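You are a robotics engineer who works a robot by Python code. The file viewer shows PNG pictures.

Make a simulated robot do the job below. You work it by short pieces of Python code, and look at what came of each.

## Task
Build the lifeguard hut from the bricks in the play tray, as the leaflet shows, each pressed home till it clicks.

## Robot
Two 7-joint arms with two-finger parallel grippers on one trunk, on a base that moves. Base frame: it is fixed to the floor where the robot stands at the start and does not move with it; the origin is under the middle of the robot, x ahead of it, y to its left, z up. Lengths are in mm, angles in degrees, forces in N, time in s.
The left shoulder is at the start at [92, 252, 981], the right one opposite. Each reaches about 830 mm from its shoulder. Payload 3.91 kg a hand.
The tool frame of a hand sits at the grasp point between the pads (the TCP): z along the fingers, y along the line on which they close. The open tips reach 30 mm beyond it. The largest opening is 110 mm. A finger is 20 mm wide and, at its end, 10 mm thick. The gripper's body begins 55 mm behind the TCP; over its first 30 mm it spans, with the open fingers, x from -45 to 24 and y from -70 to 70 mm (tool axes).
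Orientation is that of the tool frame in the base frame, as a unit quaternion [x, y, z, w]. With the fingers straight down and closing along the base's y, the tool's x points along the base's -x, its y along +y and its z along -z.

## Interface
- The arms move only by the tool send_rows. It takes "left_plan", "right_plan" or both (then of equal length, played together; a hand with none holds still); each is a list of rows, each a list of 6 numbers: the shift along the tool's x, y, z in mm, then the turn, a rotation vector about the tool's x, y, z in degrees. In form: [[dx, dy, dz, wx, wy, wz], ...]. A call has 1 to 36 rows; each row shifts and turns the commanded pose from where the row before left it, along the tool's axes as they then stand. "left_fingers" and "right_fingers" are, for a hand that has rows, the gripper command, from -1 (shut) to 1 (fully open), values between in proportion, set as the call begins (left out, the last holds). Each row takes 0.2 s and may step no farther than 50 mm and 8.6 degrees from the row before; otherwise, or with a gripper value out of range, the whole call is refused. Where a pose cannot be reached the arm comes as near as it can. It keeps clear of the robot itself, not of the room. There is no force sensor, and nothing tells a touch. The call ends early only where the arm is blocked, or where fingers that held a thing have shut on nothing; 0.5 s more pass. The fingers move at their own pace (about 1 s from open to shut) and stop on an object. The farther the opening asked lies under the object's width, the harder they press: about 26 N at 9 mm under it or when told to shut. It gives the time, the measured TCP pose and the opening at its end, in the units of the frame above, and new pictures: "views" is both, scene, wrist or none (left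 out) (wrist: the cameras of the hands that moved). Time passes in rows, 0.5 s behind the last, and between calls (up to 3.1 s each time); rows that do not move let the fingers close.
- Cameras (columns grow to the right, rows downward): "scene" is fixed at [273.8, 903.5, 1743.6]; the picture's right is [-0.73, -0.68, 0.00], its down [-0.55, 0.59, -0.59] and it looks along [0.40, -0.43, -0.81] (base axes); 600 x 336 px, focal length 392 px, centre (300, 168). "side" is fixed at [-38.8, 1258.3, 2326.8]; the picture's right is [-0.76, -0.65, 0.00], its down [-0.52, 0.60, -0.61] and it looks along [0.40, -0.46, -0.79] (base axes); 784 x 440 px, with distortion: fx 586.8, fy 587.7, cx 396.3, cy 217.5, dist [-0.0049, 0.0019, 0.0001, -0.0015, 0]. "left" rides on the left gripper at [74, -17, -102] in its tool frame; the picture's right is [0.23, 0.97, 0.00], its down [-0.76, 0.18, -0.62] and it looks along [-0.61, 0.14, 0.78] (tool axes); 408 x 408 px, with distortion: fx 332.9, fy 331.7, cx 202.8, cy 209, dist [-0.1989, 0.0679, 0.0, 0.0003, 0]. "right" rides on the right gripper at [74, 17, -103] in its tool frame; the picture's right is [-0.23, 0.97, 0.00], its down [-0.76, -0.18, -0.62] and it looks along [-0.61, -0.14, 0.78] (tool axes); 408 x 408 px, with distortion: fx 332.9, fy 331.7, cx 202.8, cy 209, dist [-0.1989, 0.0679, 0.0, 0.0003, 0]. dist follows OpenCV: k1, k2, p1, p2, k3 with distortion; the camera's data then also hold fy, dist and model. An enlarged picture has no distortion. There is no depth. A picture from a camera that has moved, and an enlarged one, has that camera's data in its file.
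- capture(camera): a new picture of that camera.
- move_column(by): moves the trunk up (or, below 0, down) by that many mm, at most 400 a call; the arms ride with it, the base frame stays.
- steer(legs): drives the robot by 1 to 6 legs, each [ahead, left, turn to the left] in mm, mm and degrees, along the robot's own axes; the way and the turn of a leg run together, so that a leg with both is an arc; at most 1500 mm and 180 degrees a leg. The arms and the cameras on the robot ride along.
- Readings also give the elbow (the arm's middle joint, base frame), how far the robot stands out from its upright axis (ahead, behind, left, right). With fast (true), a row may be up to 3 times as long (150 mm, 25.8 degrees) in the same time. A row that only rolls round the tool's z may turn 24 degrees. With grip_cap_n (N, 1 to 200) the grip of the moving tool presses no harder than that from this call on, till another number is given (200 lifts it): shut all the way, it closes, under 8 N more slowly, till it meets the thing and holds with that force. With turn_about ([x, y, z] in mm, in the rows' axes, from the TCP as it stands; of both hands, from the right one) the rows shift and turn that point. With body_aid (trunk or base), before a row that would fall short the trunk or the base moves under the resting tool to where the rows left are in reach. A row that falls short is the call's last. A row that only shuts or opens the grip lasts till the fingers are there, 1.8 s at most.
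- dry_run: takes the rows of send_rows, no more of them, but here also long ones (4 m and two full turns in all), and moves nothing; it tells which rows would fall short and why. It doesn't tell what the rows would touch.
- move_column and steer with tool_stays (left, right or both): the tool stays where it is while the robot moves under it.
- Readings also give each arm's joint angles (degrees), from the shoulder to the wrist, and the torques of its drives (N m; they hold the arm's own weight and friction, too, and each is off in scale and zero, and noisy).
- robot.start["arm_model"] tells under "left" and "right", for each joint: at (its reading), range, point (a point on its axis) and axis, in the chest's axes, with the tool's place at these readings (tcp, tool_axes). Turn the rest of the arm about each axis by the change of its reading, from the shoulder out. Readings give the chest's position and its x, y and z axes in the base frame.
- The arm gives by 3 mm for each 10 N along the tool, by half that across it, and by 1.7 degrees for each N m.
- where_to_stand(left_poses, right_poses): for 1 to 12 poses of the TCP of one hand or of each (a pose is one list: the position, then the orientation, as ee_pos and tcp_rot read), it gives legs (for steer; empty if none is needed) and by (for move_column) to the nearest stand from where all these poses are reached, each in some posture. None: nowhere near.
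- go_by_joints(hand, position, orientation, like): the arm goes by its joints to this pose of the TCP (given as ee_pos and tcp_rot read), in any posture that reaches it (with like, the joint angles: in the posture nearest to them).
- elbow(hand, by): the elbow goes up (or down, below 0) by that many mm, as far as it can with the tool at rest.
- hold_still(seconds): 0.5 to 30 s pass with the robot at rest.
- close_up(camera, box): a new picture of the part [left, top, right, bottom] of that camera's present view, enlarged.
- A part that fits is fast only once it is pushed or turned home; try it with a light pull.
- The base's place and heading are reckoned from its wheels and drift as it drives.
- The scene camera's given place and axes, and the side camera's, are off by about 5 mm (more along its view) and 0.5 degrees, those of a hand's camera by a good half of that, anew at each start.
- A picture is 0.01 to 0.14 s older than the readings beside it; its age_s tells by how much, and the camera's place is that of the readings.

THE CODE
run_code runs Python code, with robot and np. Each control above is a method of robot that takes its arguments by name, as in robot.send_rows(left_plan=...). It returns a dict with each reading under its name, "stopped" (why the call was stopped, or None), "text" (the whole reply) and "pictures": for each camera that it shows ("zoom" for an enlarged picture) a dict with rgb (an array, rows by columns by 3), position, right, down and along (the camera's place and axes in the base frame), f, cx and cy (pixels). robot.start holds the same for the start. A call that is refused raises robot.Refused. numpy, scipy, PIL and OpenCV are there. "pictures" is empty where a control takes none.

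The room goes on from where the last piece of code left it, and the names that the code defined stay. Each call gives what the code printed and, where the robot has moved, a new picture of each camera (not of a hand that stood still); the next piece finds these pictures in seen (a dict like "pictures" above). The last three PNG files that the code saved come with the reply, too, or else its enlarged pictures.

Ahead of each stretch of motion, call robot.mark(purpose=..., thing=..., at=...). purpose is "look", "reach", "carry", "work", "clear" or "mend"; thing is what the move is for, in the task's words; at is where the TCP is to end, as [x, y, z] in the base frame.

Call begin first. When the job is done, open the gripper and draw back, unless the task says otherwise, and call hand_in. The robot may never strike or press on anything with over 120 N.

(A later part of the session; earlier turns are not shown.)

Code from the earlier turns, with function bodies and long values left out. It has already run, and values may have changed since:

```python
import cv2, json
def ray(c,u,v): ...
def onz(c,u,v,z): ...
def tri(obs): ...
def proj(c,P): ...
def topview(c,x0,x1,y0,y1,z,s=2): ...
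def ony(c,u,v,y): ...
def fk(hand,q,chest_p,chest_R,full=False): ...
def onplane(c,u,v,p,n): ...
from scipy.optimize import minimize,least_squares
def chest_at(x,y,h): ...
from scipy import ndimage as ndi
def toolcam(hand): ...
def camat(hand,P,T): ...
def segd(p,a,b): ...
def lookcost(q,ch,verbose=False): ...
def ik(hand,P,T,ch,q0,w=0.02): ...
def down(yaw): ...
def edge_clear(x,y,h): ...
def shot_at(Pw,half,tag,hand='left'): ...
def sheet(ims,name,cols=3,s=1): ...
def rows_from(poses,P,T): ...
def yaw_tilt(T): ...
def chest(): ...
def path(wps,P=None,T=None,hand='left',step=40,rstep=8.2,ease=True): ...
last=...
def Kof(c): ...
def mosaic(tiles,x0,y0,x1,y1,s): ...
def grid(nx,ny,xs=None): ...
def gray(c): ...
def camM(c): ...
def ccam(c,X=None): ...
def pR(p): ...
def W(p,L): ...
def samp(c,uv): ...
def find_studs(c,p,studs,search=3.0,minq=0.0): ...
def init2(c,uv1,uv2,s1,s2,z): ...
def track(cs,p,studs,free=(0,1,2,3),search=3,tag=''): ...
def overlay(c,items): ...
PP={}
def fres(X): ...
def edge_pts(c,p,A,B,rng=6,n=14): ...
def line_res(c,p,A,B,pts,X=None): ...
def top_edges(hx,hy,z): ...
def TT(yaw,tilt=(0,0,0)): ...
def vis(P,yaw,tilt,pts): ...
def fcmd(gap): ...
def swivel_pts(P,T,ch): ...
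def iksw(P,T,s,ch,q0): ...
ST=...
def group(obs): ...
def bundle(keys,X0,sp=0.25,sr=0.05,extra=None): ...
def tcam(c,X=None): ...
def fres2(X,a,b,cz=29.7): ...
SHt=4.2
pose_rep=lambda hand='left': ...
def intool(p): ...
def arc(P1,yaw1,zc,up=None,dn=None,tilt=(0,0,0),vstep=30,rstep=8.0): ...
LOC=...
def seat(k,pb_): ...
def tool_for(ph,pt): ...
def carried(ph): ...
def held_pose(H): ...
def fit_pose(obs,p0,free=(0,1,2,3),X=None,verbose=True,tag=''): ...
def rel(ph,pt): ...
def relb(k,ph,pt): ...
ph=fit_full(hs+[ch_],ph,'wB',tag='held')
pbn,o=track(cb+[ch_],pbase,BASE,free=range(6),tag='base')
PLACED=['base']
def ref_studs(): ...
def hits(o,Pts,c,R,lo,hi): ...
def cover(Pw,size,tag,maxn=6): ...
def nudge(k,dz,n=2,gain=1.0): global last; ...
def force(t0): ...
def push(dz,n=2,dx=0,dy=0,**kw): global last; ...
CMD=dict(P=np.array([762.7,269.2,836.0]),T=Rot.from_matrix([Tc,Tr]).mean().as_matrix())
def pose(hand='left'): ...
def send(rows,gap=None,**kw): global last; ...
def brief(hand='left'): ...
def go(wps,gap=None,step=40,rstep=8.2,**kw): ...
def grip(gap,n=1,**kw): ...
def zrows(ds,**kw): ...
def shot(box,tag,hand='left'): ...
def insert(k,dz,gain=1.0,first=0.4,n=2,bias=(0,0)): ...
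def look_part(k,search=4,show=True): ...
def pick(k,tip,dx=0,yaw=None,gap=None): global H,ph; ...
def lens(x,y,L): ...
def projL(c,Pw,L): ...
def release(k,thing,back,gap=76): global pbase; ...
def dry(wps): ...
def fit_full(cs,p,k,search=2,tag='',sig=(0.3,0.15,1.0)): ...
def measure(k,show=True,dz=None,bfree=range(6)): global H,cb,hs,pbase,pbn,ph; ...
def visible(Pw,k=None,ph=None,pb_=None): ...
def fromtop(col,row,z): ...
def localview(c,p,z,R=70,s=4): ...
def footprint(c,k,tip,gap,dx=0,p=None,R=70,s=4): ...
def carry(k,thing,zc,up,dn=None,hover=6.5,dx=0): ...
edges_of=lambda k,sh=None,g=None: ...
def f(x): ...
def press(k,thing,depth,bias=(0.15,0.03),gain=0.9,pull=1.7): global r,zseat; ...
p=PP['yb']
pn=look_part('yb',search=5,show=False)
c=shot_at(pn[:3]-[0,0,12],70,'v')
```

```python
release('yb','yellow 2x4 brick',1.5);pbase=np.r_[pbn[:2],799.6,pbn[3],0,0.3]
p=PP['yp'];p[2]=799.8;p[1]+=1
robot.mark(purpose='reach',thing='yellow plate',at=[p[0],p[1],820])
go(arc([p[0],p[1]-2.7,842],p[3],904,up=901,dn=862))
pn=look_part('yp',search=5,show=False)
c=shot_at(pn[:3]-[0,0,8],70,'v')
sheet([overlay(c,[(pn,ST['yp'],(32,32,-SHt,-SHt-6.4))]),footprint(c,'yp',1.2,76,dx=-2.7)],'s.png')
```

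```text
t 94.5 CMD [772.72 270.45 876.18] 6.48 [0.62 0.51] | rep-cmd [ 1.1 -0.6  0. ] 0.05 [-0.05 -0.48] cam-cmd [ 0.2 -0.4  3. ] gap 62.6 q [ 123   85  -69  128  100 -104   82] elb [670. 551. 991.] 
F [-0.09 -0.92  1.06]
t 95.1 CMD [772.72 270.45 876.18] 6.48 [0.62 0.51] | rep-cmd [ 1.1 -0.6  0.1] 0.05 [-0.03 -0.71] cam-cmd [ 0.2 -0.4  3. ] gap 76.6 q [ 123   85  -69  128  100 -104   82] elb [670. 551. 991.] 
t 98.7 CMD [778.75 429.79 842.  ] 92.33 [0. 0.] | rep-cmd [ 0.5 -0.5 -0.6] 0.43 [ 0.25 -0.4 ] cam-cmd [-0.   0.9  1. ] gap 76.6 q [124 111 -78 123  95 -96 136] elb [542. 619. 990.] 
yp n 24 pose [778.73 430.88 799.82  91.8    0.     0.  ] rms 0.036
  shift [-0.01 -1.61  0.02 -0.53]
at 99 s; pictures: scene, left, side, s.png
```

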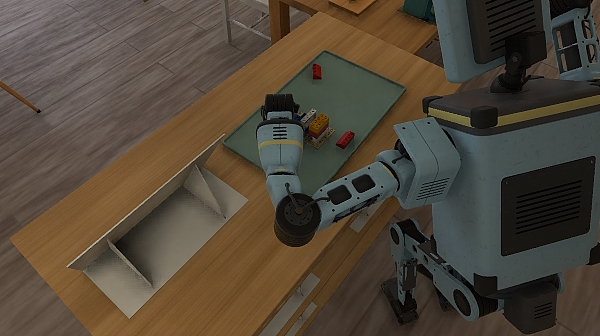

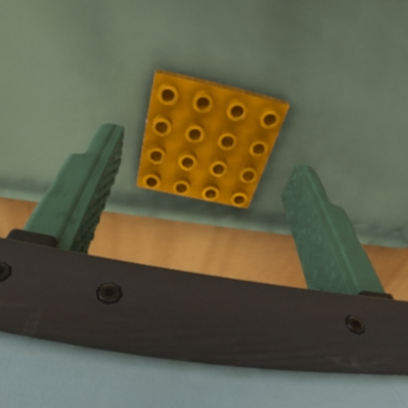

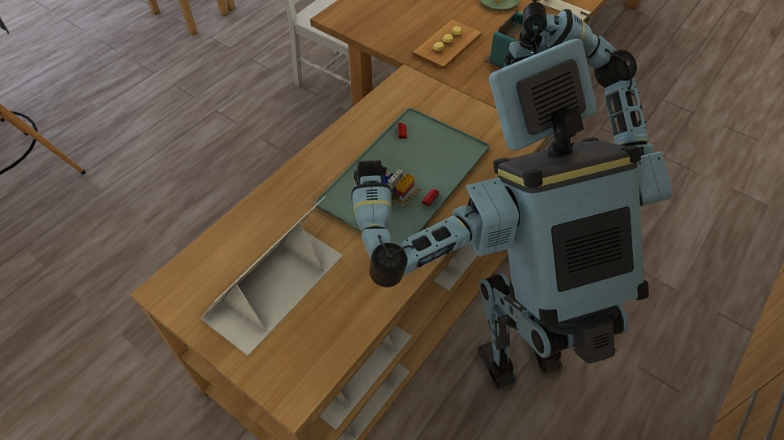

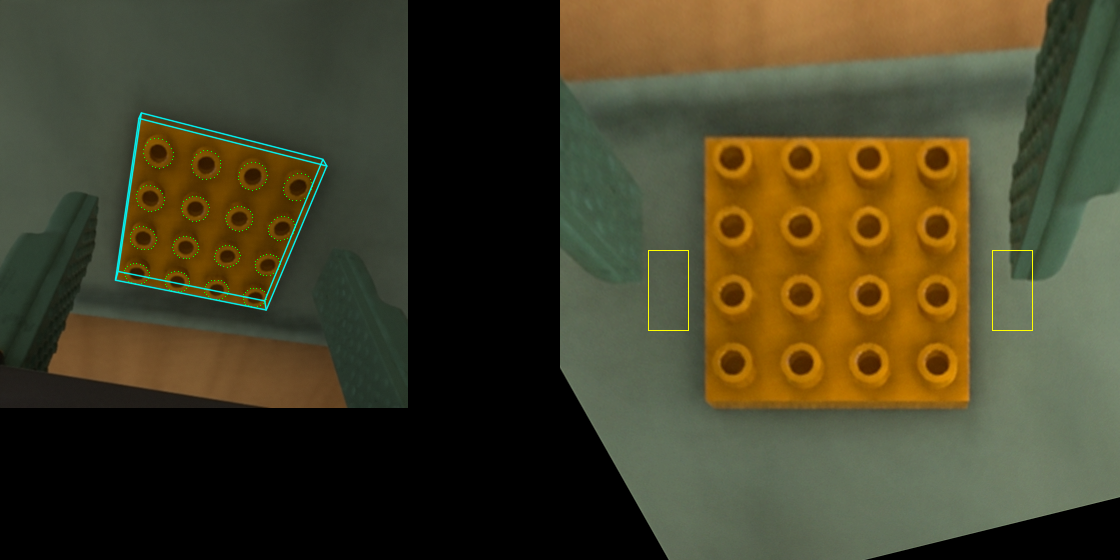

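```python
PP['yp'][4:]=[-0.2,0.4]
tq0=np.array(last['left_joint torques'])
pick('yp',1.4,dx=-2.7);print('F',force(tq0))
assert last['left_finger_gap']>58
carry('yp','yellow plate',909,up=872,dn=905,hover=7)
tq0=np.array(last['left_joint torques'])
r=measure('yp')
```

```text
t 99.5 CMD [778.96 428.25 820.63] 91.80 [0. 0.] | rep-cmd [ 0.3 -1.2  0.1] 0.47 [ 0.25 -0.4 ] cam-cmd [0.4 0.5 2.3] gap 76.6 q [124 112 -83 124  93 -93 136] elb [537. 619. 988.] 
down n 20 pose [778.89 430.97 799.49  91.91  -0.2    0.4 ] rms 0.022
  in tool [  2.72  -0.01 -21.14   0.1    0.41   0.19]
t 100.4 CMD [778.96 428.25 820.63] 91.80 [0. 0.] | rep-cmd [ 0.3 -1.1 -0.1] 0.47 [ 0.25 -0.4 ] cam-cmd [0.4 0.6 2.2] gap 62.9 q [124 112 -83 124  93 -93 136] elb [537. 619. 988.] 
gripped studs n 20 pose [779.15 430.88 800.04  91.81   0.09   0.43] rms 0.021
gripped full [779.15 430.88 800.03  91.81   0.1    0.44] edge res 0.0
  in tool [  2.62  -0.27 -20.59   0.01   0.43  -0.11]
F [ 0.35  0.62 -0.46]
t 104.1 CMD [785.43 272.54 897.81] 6.44 [-0.49  0.41] | rep-cmd [-0.   0.3  0.2] 0.33 [-0.2  -0.45] cam-cmd [-0.3  1.3  1.4] gap 62.9 q [ 122   84  -65  124  102 -107   80] elb [673. 546. 990.] 
held studs n 19 pose [787.91 272.34 877.4    6.38  -0.09   0.32] rms 0.037
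held full [787.91 272.34 877.39   6.38  -0.1    0.3 ] edge res 0.0
ref n 9 pose [819.51 274.66 798.79   5.89   0.18   0.56] rms 0.038
  in tool [  2.61  -0.31 -20.4   -0.06   0.37  -0.16] 
  BOTTOM rel seat [-0.36  1.21  7.9   0.49 -0.31 -0.23]
at 104 s; pictures: scene, left, side, s.png
```

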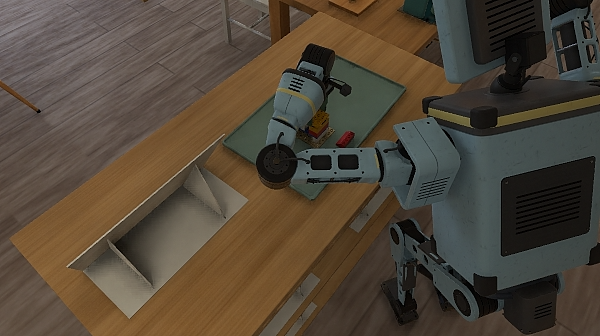

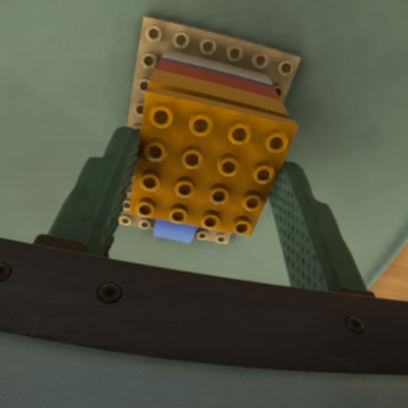

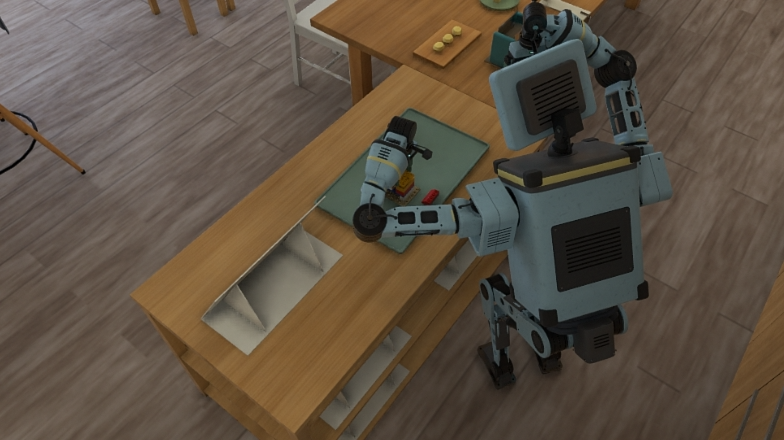

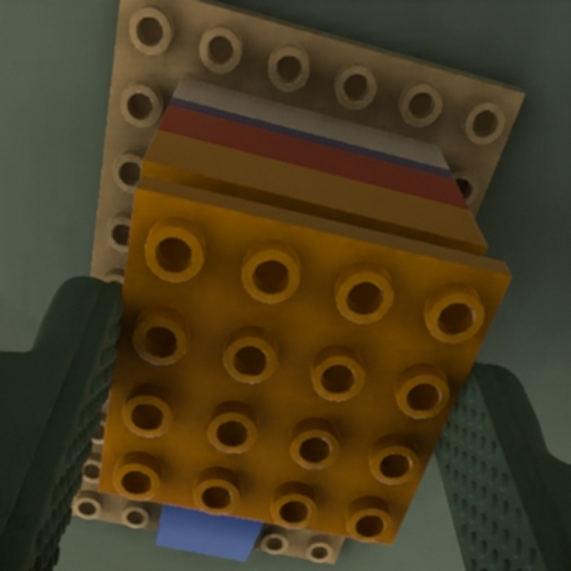

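```python
def edge_pts_rgb(c,p,A,B,rng=4,n=14):
    cc=ccam(c);uv=proj(cc,W(p,[A,B]));t=uv[1]-uv[0];t/=np.linalg.norm(t);nn=np.array([-t[1],t[0]]);out=[];o=np.arange(-rng-2,rng+2.01,0.2)
    im=c.setdefault('lin',cv2.GaussianBlur(c['rgb'].astype(np.float32),(0,0),0.8))
    for s in np.linspace(0.1,0.9,n):
        m=uv[0]+(uv[1]-uv[0])*s;q=m+np.arange(-2,3)[:,None,None]*t+o[None,:,None]*nn
        if q.min()<1 or q.max()>407: continue
        I=np.stack([ndi.map_coordinates(im[...,j],[q[...,1]-0.5,q[...,0]-0.5],order=1).mean(0) for j in range(3)],1)
        G=np.linalg.norm(ndi.gaussian_filter1d(np.gradient(I,axis=0),3,axis=0),axis=1)[10:-10];i=G.argmax()
        if 0<i<len(G)-1 and G[i]>0.5: out.append(m+o[10+i]*nn)
    return np.array(out)
def refine_ref(k,p,verbose=True):
    S=ref_studs();v=visible(W(p,S),k,ph,p)|((S[:,0]>70)&visible(W(p,S))&(np.abs(S[:,1])>20))
    zt=max(LOC[j][2] for j in PLACED if j in('rb','yb','yp'))-SHt
    cs=cover(W(p,S[v]),96,'ref',maxn=8);ce=[shot_at(W(p,[-64,y,38]),22,'e') for y in(-20,20)]
    obs=[o for c in cs for o in find_studs(c,p,S[v],1.0)];p=fit_pose(obs,p,range(6),verbose=False);G=group(obs)
    x=-63.85;E=[((x,y,22),(x,y,zt)) for y in(-31.85,31.85)]+[((x,-31.85,z),(x,31.85,z)) for z in(15,40.6)]
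    for rng in(4,2):
        EP=[(c,e,edge_pts_rgb(c,p,*e,rng=rng,n=20)) for c in ce for e in E];EP=[e for e in EP if len(e[2])>3]
        r=least_squares(lambda q:np.concatenate([((proj(ccam(c),W(q,s))-uv)/0.25).ravel() for c,s,uv in G]+[line_res(c,q,*e,pt)/0.8 for c,e,pt in EP]),p,loss='soft_l1');p=r.x
    if verbose: print('ref+edges',len(obs),p,[(len(pt),round(float(np.median(line_res(c,p,*e,pt))),2)) for c,e,pt in EP],'\n  BOTTOM rel seat',relb(k,ph,seat(k,p)))
    return p,ce
pbn,ce=refine_ref('yp',pbn);pbase=pbn.copy()
sheet(ce+[overlay(ce[0],[(seat('yb',pbn),[],(15.85,31.85,-SHt,-SHt-38.4))])],'s.png',s=1.2)
```

```text
ref+edges 8 [819.63 274.67 798.76   5.89   0.15   0.63] [(19, -0.24), (11, 0.42), (10, -0.1), (19, 0.25), (12, 0.22), (12, -0.4)] 
  BOTTOM rel seat [-0.57  1.17  7.89  0.49 -0.28 -0.3 ]
at 104 s; pictures: s.png
```

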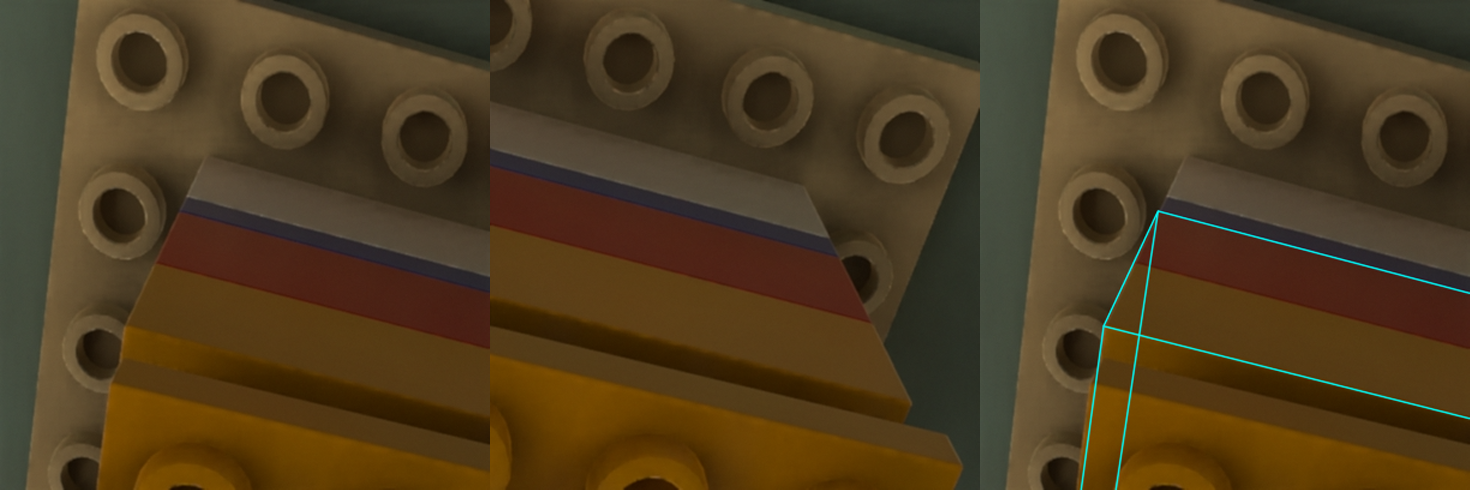

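```python
_measure=measure
def measure(k,show=True,dz=None):
    global pbn,pbase
    _measure(k,show=False,dz=dz);pbn,ce=refine_ref(k,pbn)
    if dz is None: pbase=pbn.copy()
    if show: sheet([shot_at(W(ph,[-8,0,-14]),50,'v')]+ce,'s.png',s=1.2)
    return relb(k,ph,seat(k,pbn))
r=relb('yp',ph,seat('yp',pbn));zseat=CMD['P'][2]-r[2]-0.1;z0=intool(ph)[2]
robot.mark(purpose='work',thing='yellow plate',at=[*CMD['P'][:2].tolist(),float(zseat)])
insert('yp',1.0,first=2.5,bias=(0.0,0.0),gain=0.85)
r=measure('yp',show=True,dz=3)
if r[2]<3.6 and np.abs(r[:2]).max()<0.85:
    zrows([5,5,5])
    r=measure('yp',dz=0.5)
```

```text
row [-0.61 -1.09  2.5  -0.24  0.26  0.41]
t 105.0 CMD [786.1  271.51 890.93] 6.02 [-0.28  0.69] | rep-cmd [ 0.9 -0.5  3.6] 0.29 [ 0.06 -0.82] cam-cmd [0.2 0.8 5.8] gap 62.9 q [ 122   84  -65  124  101 -107   80] elb [672. 541. 988.] 
F [0.66 0.39 5.6 ]
held studs n 19 pose [788.47 271.37 870.51   5.96   0.12   0.58] rms 0.037
held full [788.48 271.37 870.5    5.96   0.11   0.56] edge res 0.0
ref n 9 pose [818.73 275.56 795.89   6.1   -0.07   0.84] rms 0.04
  in tool [  2.61  -0.31 -20.4   -0.06   0.37  -0.17] 
  BOTTOM rel seat [ 0.43 -0.9   3.75 -0.14  0.15 -0.3 ]
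ref+edges 9 [818.87 275.58 795.76   6.1   -0.02   0.91] [(15, -0.39), (11, 0.45), (10, -0.21), (20, 0.33), (12, 0.45), (12, -0.21)] 
  BOTTOM rel seat [ 0.22 -0.84  3.85 -0.14  0.09 -0.36]
at 105 s; pictures: scene, left, side, s.png
```

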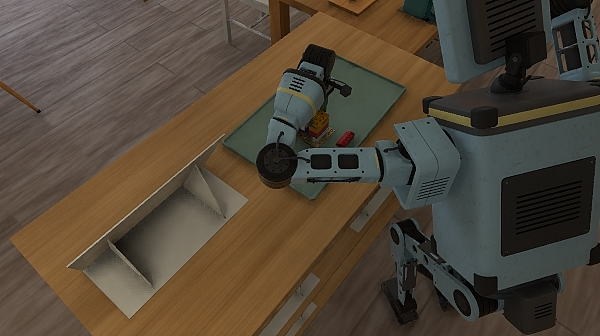

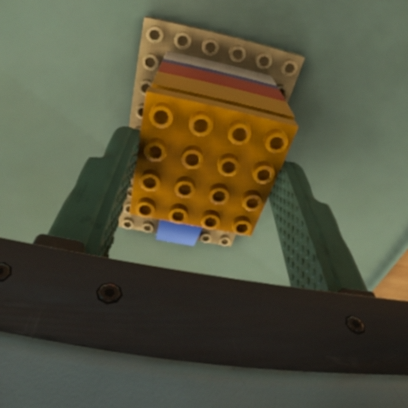

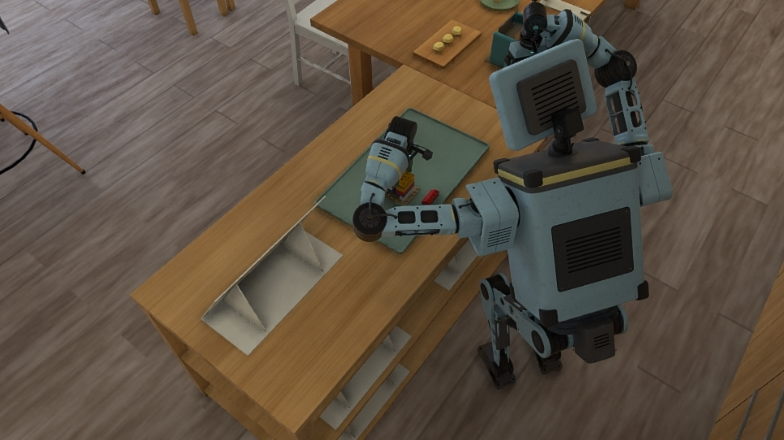

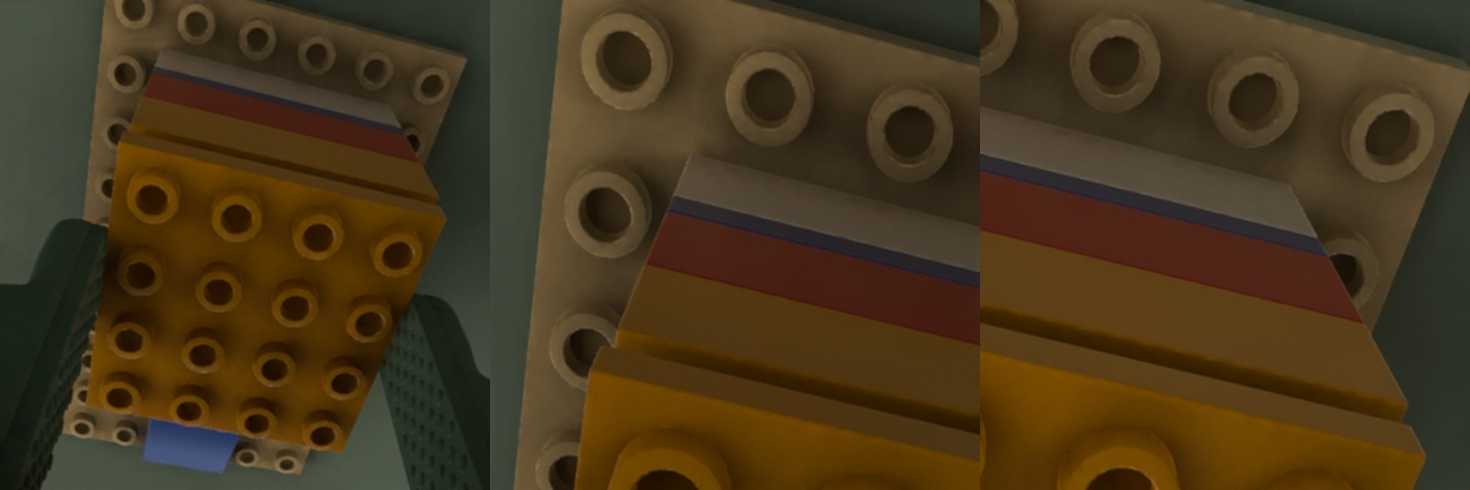

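```python
def lrows(ds):
    M=CMD['T'].T@pR(pbn);send([(M@np.array(d,float)).tolist()+[0,0,0] for d in ds]);print('F',force(tq0))
lrows([(0,0.2,2.2),(-0.05,0.55,0),(0,0,-2.2)])
r=measure('yp',show=True,dz=3.2)
if r[2]<3.6 and np.abs(r[:2]).max()<0.6:
    zrows([5,5,5])
    r=measure('yp',dz=0.5)
```

```text
t 105.9 CMD [785.97 272.25 890.93] 6.02 [-0.28  0.69] | rep-cmd [ 1.  -1.6  2.5] 0.29 [ 0.05 -0.71] cam-cmd [0.1 1.7 4.2] gap 62.9 q [ 122   84  -65  124  102 -107   80] elb [672. 541. 988.] 
F [1.26 0.09 5.71]
held studs n 19 pose [788.34 272.11 870.51   5.96   0.12   0.57] rms 0.036
held full [788.34 272.11 870.51   5.96   0.1    0.55] edge res 0.0
ref n 9 pose [819.16 275.44 796.52   6.01  -0.03   0.62] rms 0.024
  in tool [  2.61  -0.32 -20.39  -0.06   0.36  -0.19] 
  BOTTOM rel seat [ 0.22 -0.02  3.24 -0.05  0.12 -0.09]
ref+edges 9 [819.27 275.48 796.48   5.99  -0.04   0.71] [(17, -0.31), (11, 0.45), (10, -0.18), (20, 0.29), (12, 0.44), (12, -0.38)] 
  BOTTOM rel seat [ 0.01 -0.05  3.24 -0.03  0.12 -0.18]
t 106.7 CMD [785.97 272.25 875.93] 6.02 [-0.28  0.69] | rep-cmd [ 0.7 -1.8 12.1] 0.29 [-0.17 -0.95] cam-cmd [-0.9 -0.1 13.9] gap 63.1 q [ 121   84  -65  125  101 -106   79] elb [673. 543. 991.] 
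F [-0.87  0.31 28.86]
held studs n 20 pose [788.35 272.06 856.67   5.91   0.15   0.72] rms 0.037
held full [788.35 272.06 856.67   5.91   0.14   0.7 ] edge res 0.0
ref n 9 pose [818.73 275.57 786.01   5.94   0.14   1.04] rms 0.035
  in tool [  2.59  -0.37 -19.23  -0.11   0.42  -0.03] 
  BOTTOM rel seat [ 0.23 -0.05 -0.3  -0.03 -0.03 -0.33]
ref+edges 9 [818.84 275.6  785.98   5.94   0.15   1.11] [(17, -0.37), (11, 0.44), (10, -0.2), (19, 0.56), (12, 0.44), (12, -0.41)] 
  BOTTOM rel seat [ 0.04 -0.06 -0.31 -0.03 -0.05 -0.41]
at 107 s; pictures: scene, left, side, s.png
```

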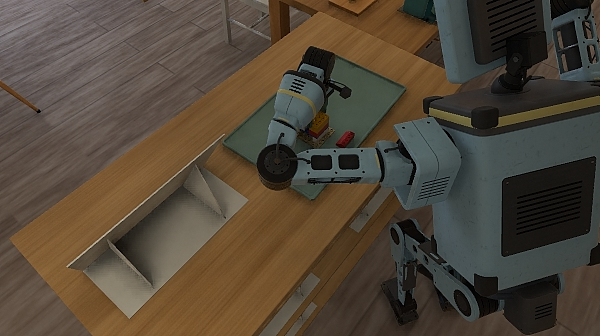

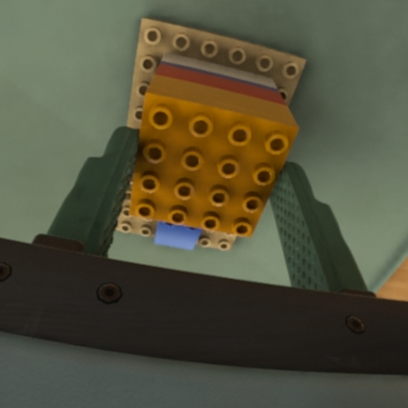

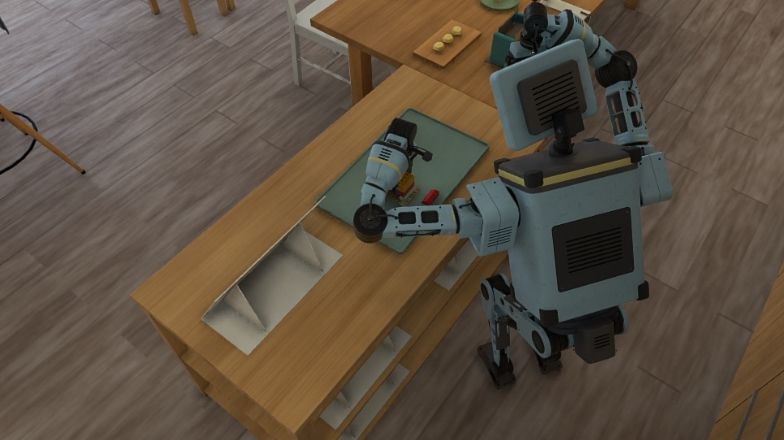

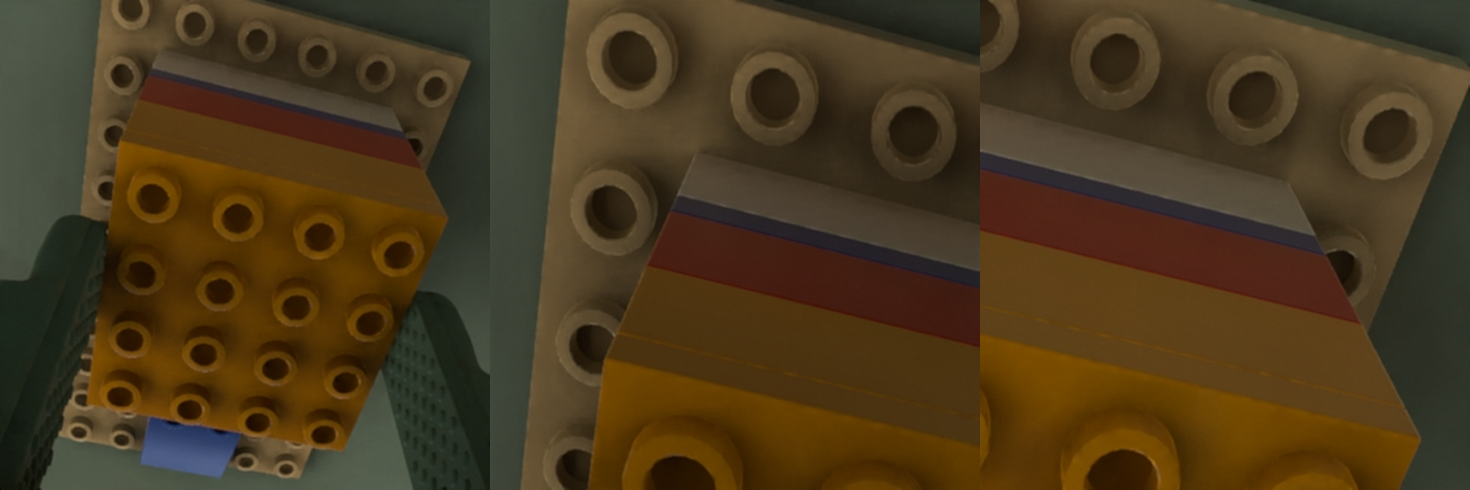

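```python
zseat-=intool(ph)[2]-z0;d=zseat+1.8-CMD['P'][2]
zrows([-d*0.4,-d*0.4,-d*0.2])
r=measure('yp',dz=0,show=False);print('base z under pull',pbn[2],'free',pbase[2])
p=PP['rs1'];p[2]=812.9
if r[2]<0.15 and dry(arc([p[0],p[1],852],p[3],909,up=907,dn=895)+[((p[0],p[1],826),p[3])]):
    release('yp','yellow plate',float(np.clip(pbn[2]-799.4,0.5,2.2)));pbase=np.r_[pbn[:2],799.4,pbn[3],0,0.4]
    robot.mark(purpose='reach',thing='red roof brick',at=[p[0],p[1],826])
    go(arc([p[0],p[1],852],p[3],909,up=907,dn=895))
    pn=look_part('rs1',search=5,show=False)
    c=shot_at(pn[:3]-[0,0,8],70,'v');c2=shot_at(W(pbase,[-64,-10,12]),35,'v')
    sheet([overlay(c,[(pn,ST['rs1'],(16,32,-SHt,-SHt-19.2))]),footprint(c,'rs1',5,76),c2],'s.png')
```

```text
t 107.8 CMD [785.97 272.25 890.46] 6.02 [-0.28  0.69] | rep-cmd [ 1.3 -1.2 -0.1] 0.29 [ 0.04 -0.59] cam-cmd [0.7 0.9 2.1] gap 63.0 q [ 122   84  -66  124  101 -106   79] elb [672. 546. 992.] 
F [ 0.76 -0.12 -0.61]
held studs n 21 pose [788.32 272.1  871.28   5.9    0.14   0.6 ] rms 0.034
held full [788.33 272.1  871.28   5.9    0.13   0.57] edge res 0.0
ref n 9 pose [818.85 275.66 800.67   5.95   0.15   0.92] rms 0.036
  in tool [  2.57  -0.33 -19.15  -0.12   0.4   -0.16] 
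  BOTTOM rel seat [ 0.23 -0.08 -0.29 -0.05 -0.06 -0.35]
ref+edges 9 [818.99 275.67 800.58   5.93   0.18   0.98] [(17, -0.34), (11, 0.45), (10, -0.18), (20, 0.36), (12, 0.45), (12, -0.38)] 
  BOTTOM rel seat [ 0.03 -0.05 -0.23 -0.04 -0.09 -0.4 ]
base z under pull 800.5837463903334 free 798.7616982195703
dry: every row is in reach
t 108.2 CMD [785.97 272.25 889.27] 6.02 [-0.28  0.69] | rep-cmd [ 1.2 -1.2  0.6] 0.29 [-0.07 -0.6 ] cam-cmd [-0.2  0.2  1.7] gap 63.0 q [ 122   84  -66  125  101 -106   79] elb [670. 544. 990.] 
F [0.62 0.12 0.87]
t 108.8 CMD [785.97 272.25 889.27] 6.02 [-0.28  0.69] | rep-cmd [ 1.7 -0.9 -0.7] 0.16 [ 0.03 -0.36] cam-cmd [ 0.3 -0.4  1.3] gap 76.1 q [ 122   84  -66  124  101 -106   79] elb [670. 544. 990.] 
t 110.9 CMD [697.12 227.91 852.  ] 7.96 [0. 0.] | rep-cmd [ 1.6 -1.4 -1.4] -0.05 [ 0.14 -0.33] cam-cmd [ 0.9 -0.7  0.2] gap 76.1 q [123  81 -72 142 101 -99 102] elb [690. 530. 987.] 
rs1 n 5 pose [694.8  227.99 812.77   7.98   0.     0.  ] rms 0.007
  shift [-2.32  0.08 -0.13  0.02]
at 111 s; pictures: scene, left, side, s.png
```

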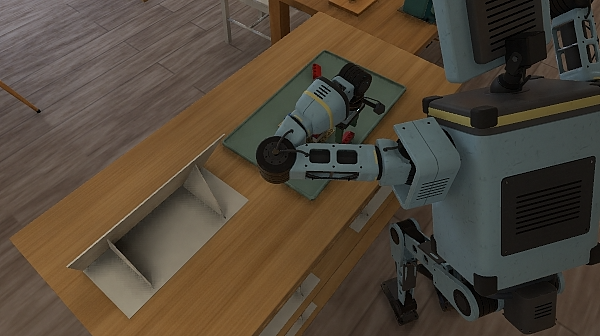

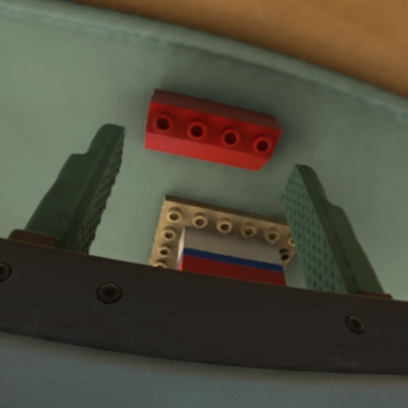

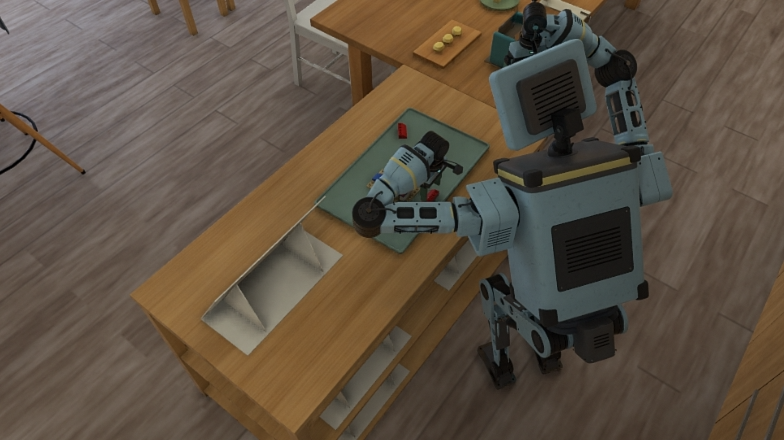

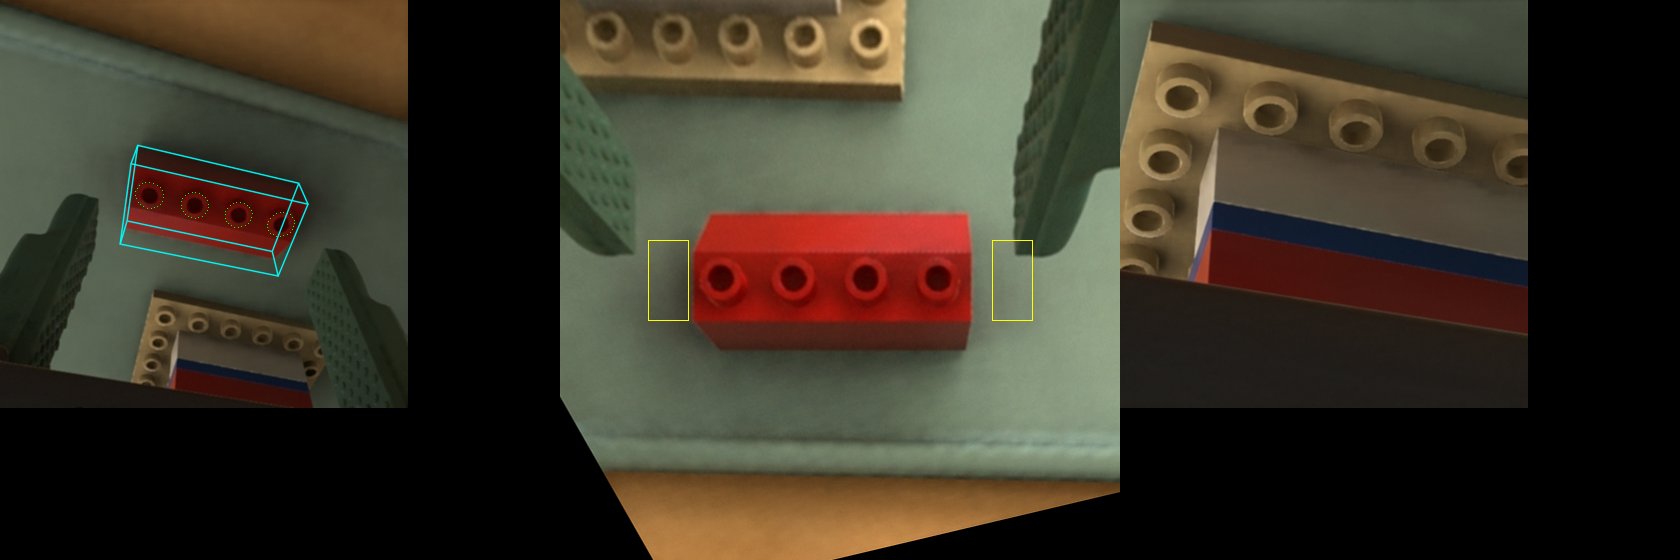

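```python
PP['rs1'][4:]=[-0.1,0.35]
pick('rs1',5.5)
assert last['left_finger_gap']>58
carry('rs1','red roof brick',920,up=903,dn=918,hover=7)
tq0=np.array(last['left_joint torques'])
r=_measure('rs1')
```

```text
t 111.9 CMD [694.88 228.01 824.87] 7.98 [0. 0.] | rep-cmd [ 2.4 -0.6 -1.5] -0.07 [ 0.14 -0.33] cam-cmd [1.7 0.2 0.5] gap 76.1 q [120  82 -74 144  96 -96 102] elb [685. 534. 981.] 
down n 4 pose [694.72 228.26 813.32   8.07  -0.1    0.35] rms 0.028
  in tool [ -0.12   0.26 -11.55   0.09  -0.05   0.36]
t 113.2 CMD [694.88 228.01 824.87] 7.98 [0. 0.] | rep-cmd [ 2.5 -0.7 -1.4] -0.07 [ 0.02 -0.34] cam-cmd [1.7 0.2 0.6] gap 62.2 q [120  82 -74 144  96 -96 102] elb [685. 534. 981.] 
gripped studs n 4 pose [694.86 227.82 813.08   8.01  -0.1    0.35] rms 0.03
gripped full [694.87 227.83 812.93   8.06  -0.13   1.27] edge res 0.28
  in tool [ -0.03  -0.18 -11.94   0.07   0.05   1.27]
t 115.6 CMD [803.48 274.28 908.03] 5.86 [ 0.03 -0.92] | rep-cmd [1.4 0.  0.3] 0.21 [ 0.04 -0.45] cam-cmd [-0.1  0.9  0.6] gap 62.2 q [ 124   82  -65  121  100 -109   77] elb [678. 540. 991.] 
held studs n 4 pose [803.65 274.08 896.16   5.89  -0.05   0.35] rms 0.031
held full [803.66 274.08 896.29   5.93   0.14  -0.71] edge res 0.3
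ref n 13 pose [819.21 274.97 799.47   6.08   0.07   0.34] rms 0.024
  in tool [ -0.04  -0.2  -11.75   0.07   0.13   0.2 ] 
  BOTTOM rel seat [ 0.31  0.93  7.13 -0.15 -0.04 -1.06]
at 116 s; pictures: scene, left, side, s.png
```

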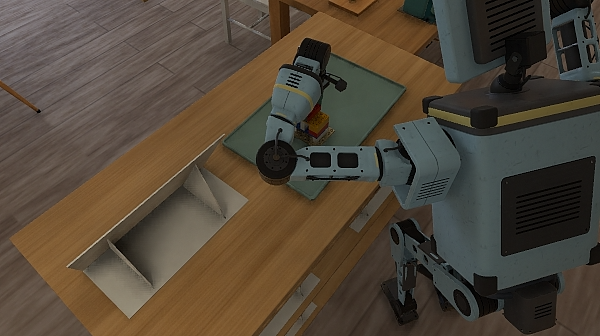

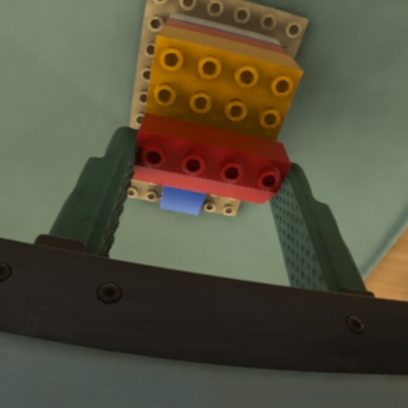

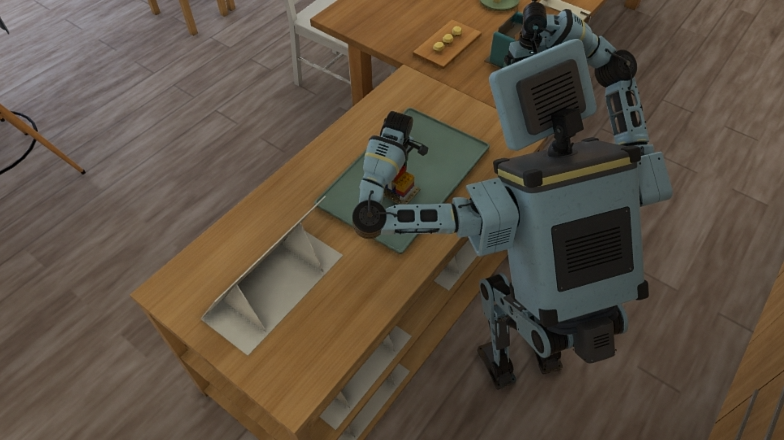

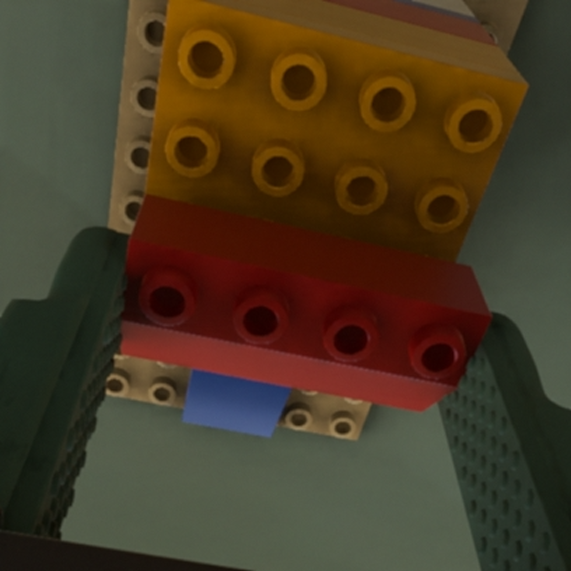

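```python
measure_e=measure;measure=_measure
insert('rs1',5.2,first=1.9,n=0,bias=(0.1,0),gain=0.75)
r=measure('rs1',show=False)
if np.abs(r[:2]).max()<0.8: print(press('rs1','red roof brick',12.5,bias=(0.1,0.0),gain=0.8))
```

```text
row [-0.3  -0.72  1.91 -0.03  0.79 -0.11]
t 116.1 CMD [803.89 273.6  906.13] 5.97 [-0.02 -0.13] | rep-cmd [ 0.9 -0.7  0.7] 0.10 [ 0.17 -0.55] cam-cmd [0.6 1.  1.6] gap 62.2 q [ 123   82  -65  121  100 -109   77] elb [685. 537. 990.] 
F [ 0.47 -0.07  0.88]
held studs n 4 pose [804.   273.46 894.26   6.08   0.09   0.08] rms 0.03
held full [804.02 273.47 894.2    6.17   0.23   0.23] edge res 0.5
ref n 13 pose [819.52 275.23 799.82   6.23   0.12   0.69] rms 0.035
  in tool [  0.09  -0.13 -11.93   0.19   0.29   0.33] 
  BOTTOM rel seat [-0.5   0.28  4.6  -0.06  0.06 -0.47]
row [-0.71 -0.19  0.31  0.05  0.38 -0.05]
t 116.8 CMD [804.58 273.49 902.53] 6.02 [-0.11  0.24] | rep-cmd [-0.2 -1.1  1.1] 0.17 [ 0.01 -0.59] cam-cmd [-0.9  0.4  4. ] gap 62.2 q [ 123   82  -65  120  101 -109   77] elb [685. 537. 990.] 
F [0.23 0.52 5.82]
held studs n 4 pose [804.65 273.35 890.59   6.27   0.14   0.59] rms 0.018
held full [804.65 273.35 890.58   6.29   0.2    0.61] edge res 0.5
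ref n 12 pose [819.51 276.18 797.15   6.24   0.16   0.55] rms 0.03
  in tool [  0.1   -0.13 -11.95   0.27   0.35   0.33] 
  BOTTOM rel seat [ 0.03 -0.82  3.69  0.05  0.05  0.05]
held studs n 4 pose [804.66 273.36 890.56   6.29   0.2    0.61] rms 0.019
held full [804.66 273.36 890.56   6.31   0.24   0.63] edge res 0.59
ref n 11 pose [819.47 276.18 797.04   6.28   0.12   0.59] rms 0.024
  in tool [  0.11  -0.12 -11.97   0.29   0.39   0.35] 
  BOTTOM rel seat [ 0.02 -0.83  3.77  0.03  0.13  0.02]
NOT ENTERED
False
at 117 s; pictures: scene, side, s.png
```

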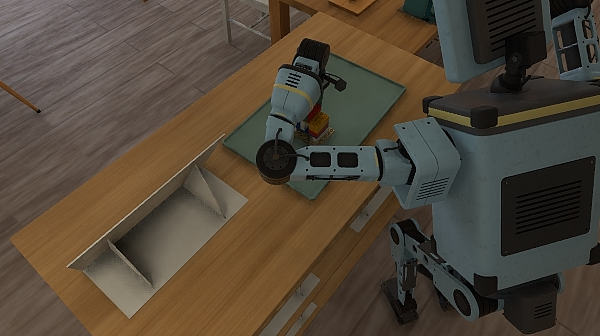

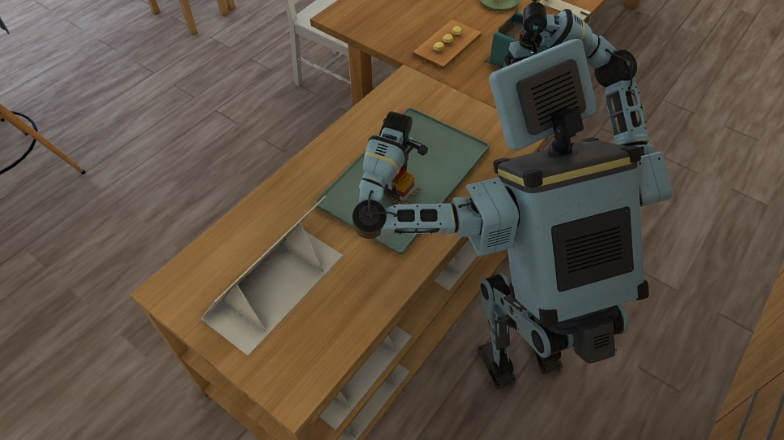

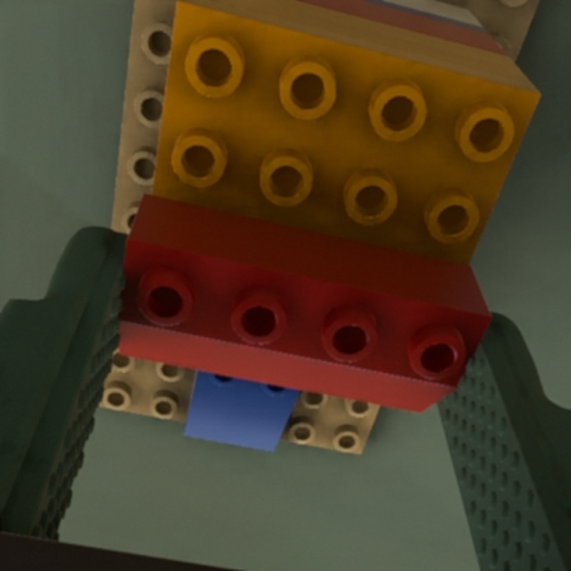

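```python
def finish(k,depth,pull=1.7):
    global zseat,r
    z0=intool(ph)[2];zrows([(depth+1)/3]*3)
    r=measure(k,dz=0)
    if r[2]>0.15: print('NOT HOME');return False
    zseat-=intool(ph)[2]-z0;d=zseat+pull-CMD['P'][2]
    zrows([-d*0.4,-d*0.4,-d*0.2])
    r=measure(k,dz=0);print('base z under pull',pbn[2],'free',pbase[2])
    return r[2]<0.15
lrows([(0,0.2,2.2),(0.05,0.55,0),(0,0,-2.2)])
r=measure('rs1',show=True,dz=3.2)
if r[2]<3.55 and np.abs(r[:2]).max()<0.6: print(finish('rs1',12.5))
```

```text
t 117.7 CMD [804.55 274.24 902.53] 6.02 [-0.11  0.24] | rep-cmd [1.4 0.3 1.3] 0.29 [-0.22 -0.6 ] cam-cmd [-1.1  1.   2.6] gap 62.2 q [ 123   83  -65  120  101 -108   77] elb [680. 536. 990.] 
F [0.94 0.17 5.07]
held studs n 4 pose [804.63 274.11 890.55   6.34   0.24   0.63] rms 0.02
held full [804.63 274.11 890.55   6.37   0.3    0.63] edge res 0.51
ref n 11 pose [819.09 275.79 797.82   6.23   0.18   0.58] rms 0.021
  in tool [  0.12  -0.12 -11.98   0.35   0.45   0.35] 
  BOTTOM rel seat [0.52 0.34 2.98 0.14 0.13 0.04]
t 118.6 CMD [804.55 274.24 889.03] 6.02 [-0.11  0.24] | rep-cmd [ 0.5 -0.1 10.3] 0.40 [ 0.03 -0.93] cam-cmd [-0.5  1.3 13.3] gap 62.5 q [ 122   83  -65  120  100 -108   77] elb [679. 542. 987.] 
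F [ 1.53  1.5  27.22]
held studs n 4 pose [804.59 274.03 877.2    6.19   0.3    0.63] rms 0.026
held full [804.59 274.04 877.21   6.24   0.42   0.45] edge res 0.31
ref n 19 pose [818.68 275.67 787.91   6.04   0.14   0.94] rms 0.046
  in tool [  0.07  -0.19 -11.82   0.22   0.55   0.16] 
  BOTTOM rel seat [ 0.6   0.32 -0.54  0.2   0.22 -0.51]
t 119.7 CMD [804.55 274.24 902.82] 6.02 [-0.11  0.24] | rep-cmd [ 0.7  0.4 -1.4] 0.05 [-0.22 -0.48] cam-cmd [-1.   2.   0.9] gap 62.6 q [ 123   83  -66  120  100 -108   76] elb [679. 540. 992.] 
F [ 0.6  -0.39 -2.47]
held studs n 4 pose [804.62 274.03 891.09   6.18   0.42   0.45] rms 0.026
held full [804.63 274.04 891.05   6.25   0.56   0.51] edge res 0.59
ref n 17 pose [818.96 275.69 801.82   6.04   0.09   0.75] rms 0.029
  in tool [  0.11  -0.19 -11.77   0.23   0.69   0.2 ] 
  BOTTOM rel seat [ 0.56  0.32 -0.56  0.22  0.43 -0.28]
base z under pull 801.8189881919675 free 799.8181657010321
True
at 120 s; pictures: scene, left, side, s.png
```

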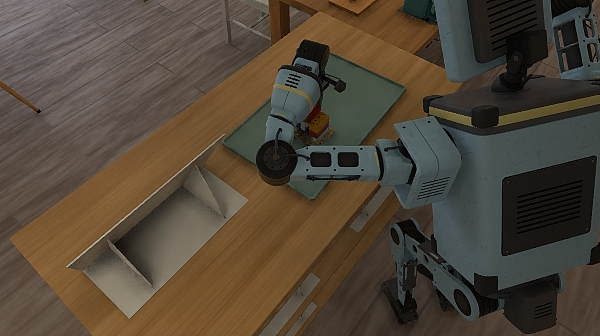

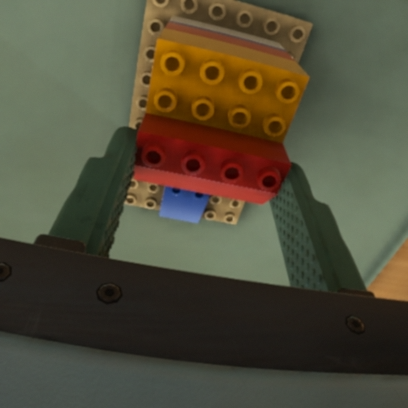

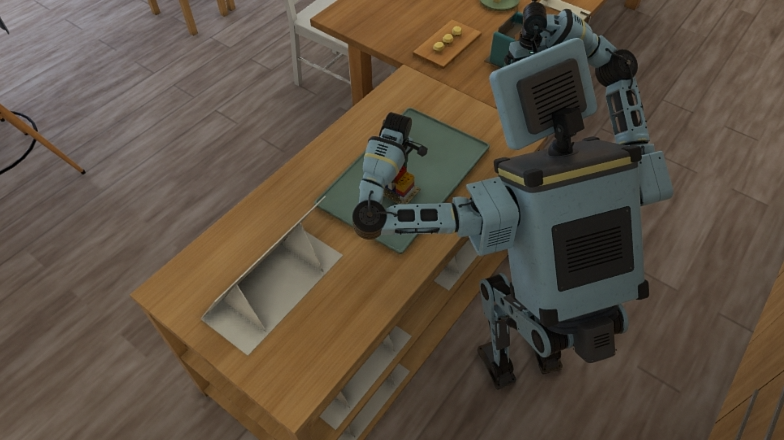

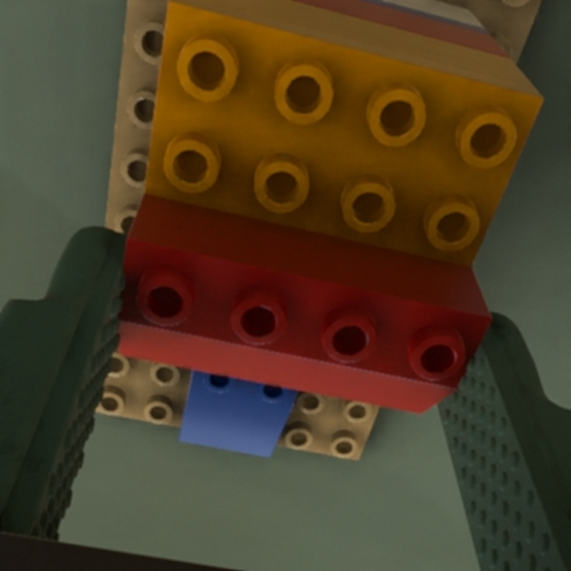

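```python
release('rs1','red roof brick',2.1);pbase=np.r_[pbn[:2],799.5,pbn[3],0,0.4]
p=np.array([975.1,48.5,810.3,43.2,0,0]);PP['rs2']=p
robot.mark(purpose='reach',thing='second red roof brick',at=[p[0],p[1],823])
go(arc([p[0],p[1],852],p[3],926,up=926,dn=872))
pn=look_part('rs2',search=6,show=False)
c=shot_at(pn[:3]-[0,0,8],70,'v')
sheet([overlay(c,[(pn,ST['rs2'],(16,32,-SHt,-SHt-19.2))]),footprint(c,'rs2',5.5,76)],'s.png')
P_,T_,pts,axs=fk('left',last['left_joint angles'],*chest(),True)
roof=W(pbase,[[x,y,z] for x,z in[(-24,89.6),(-56,70.4)] for y in(-28,0,28)])
print(pts[[1,3,5]],segd(roof,pts[1],pts[3]).min(),segd(roof,pts[3],pts[5]).min(),axs[3])
g=robot.close_up(camera='scene',box=[250,40,430,170])['pictures']['zoom'];sheet([g],'g.png',s=1.5)
print(proj(g,pts[[1,3,5]])*1.5,g['f']*1.5/((pts[3]-g['position'])@g['along']))
```

```text
t 120.1 CMD [804.55 274.24 900.72] 6.02 [-0.11  0.24] | rep-cmd [0.1 0.4 0.7] 0.05 [-0.22 -0.6 ] cam-cmd [-0.2  1.3  1.8] gap 62.6 q [ 122   83  -66  121  100 -107   76] elb [679. 540. 992.] 
F [ 0.18 -0.4   1.12]
t 120.6 CMD [804.55 274.24 900.72] 6.02 [-0.11  0.24] | rep-cmd [0.1 0.4 0.7] 0.05 [-0.22 -0.6 ] cam-cmd [-0.2  1.3  1.9] gap 76.7 q [ 122   83  -66  121  100 -107   76] elb [679. 540. 992.] 
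t 124.0 CMD [975.1  48.5 852. ] 43.20 [0. 0.] | rep-cmd [2.5 0.4 3.3] 0.13 [-0.02 -0.26] cam-cmd [ 1.2 -0.4  3.1] gap 76.7 q [129  35 -83  60  88 -98 100] elb [785. 287. 998.] 
rs2 n 5 pose [974.4   49.2  810.76  43.3    0.     0.  ] rms 0.012
  shift [-0.7   0.7   0.46  0.1 ]
[[ 450.4   295.7   983.46]
 [ 783.98  286.05 1000.89]
 [ 976.09   48.48 1044.85]] 112.94659837756531 112.94659837756531 [ 0.05 -0.14 -0.99]
[[ 747.88  483.67]
 [ 357.92  203.7 ]
 [ 375.63 -100.84]] 1.4161272109116891
at 124 s; pictures: scene, left, side, s.png, g.png
```

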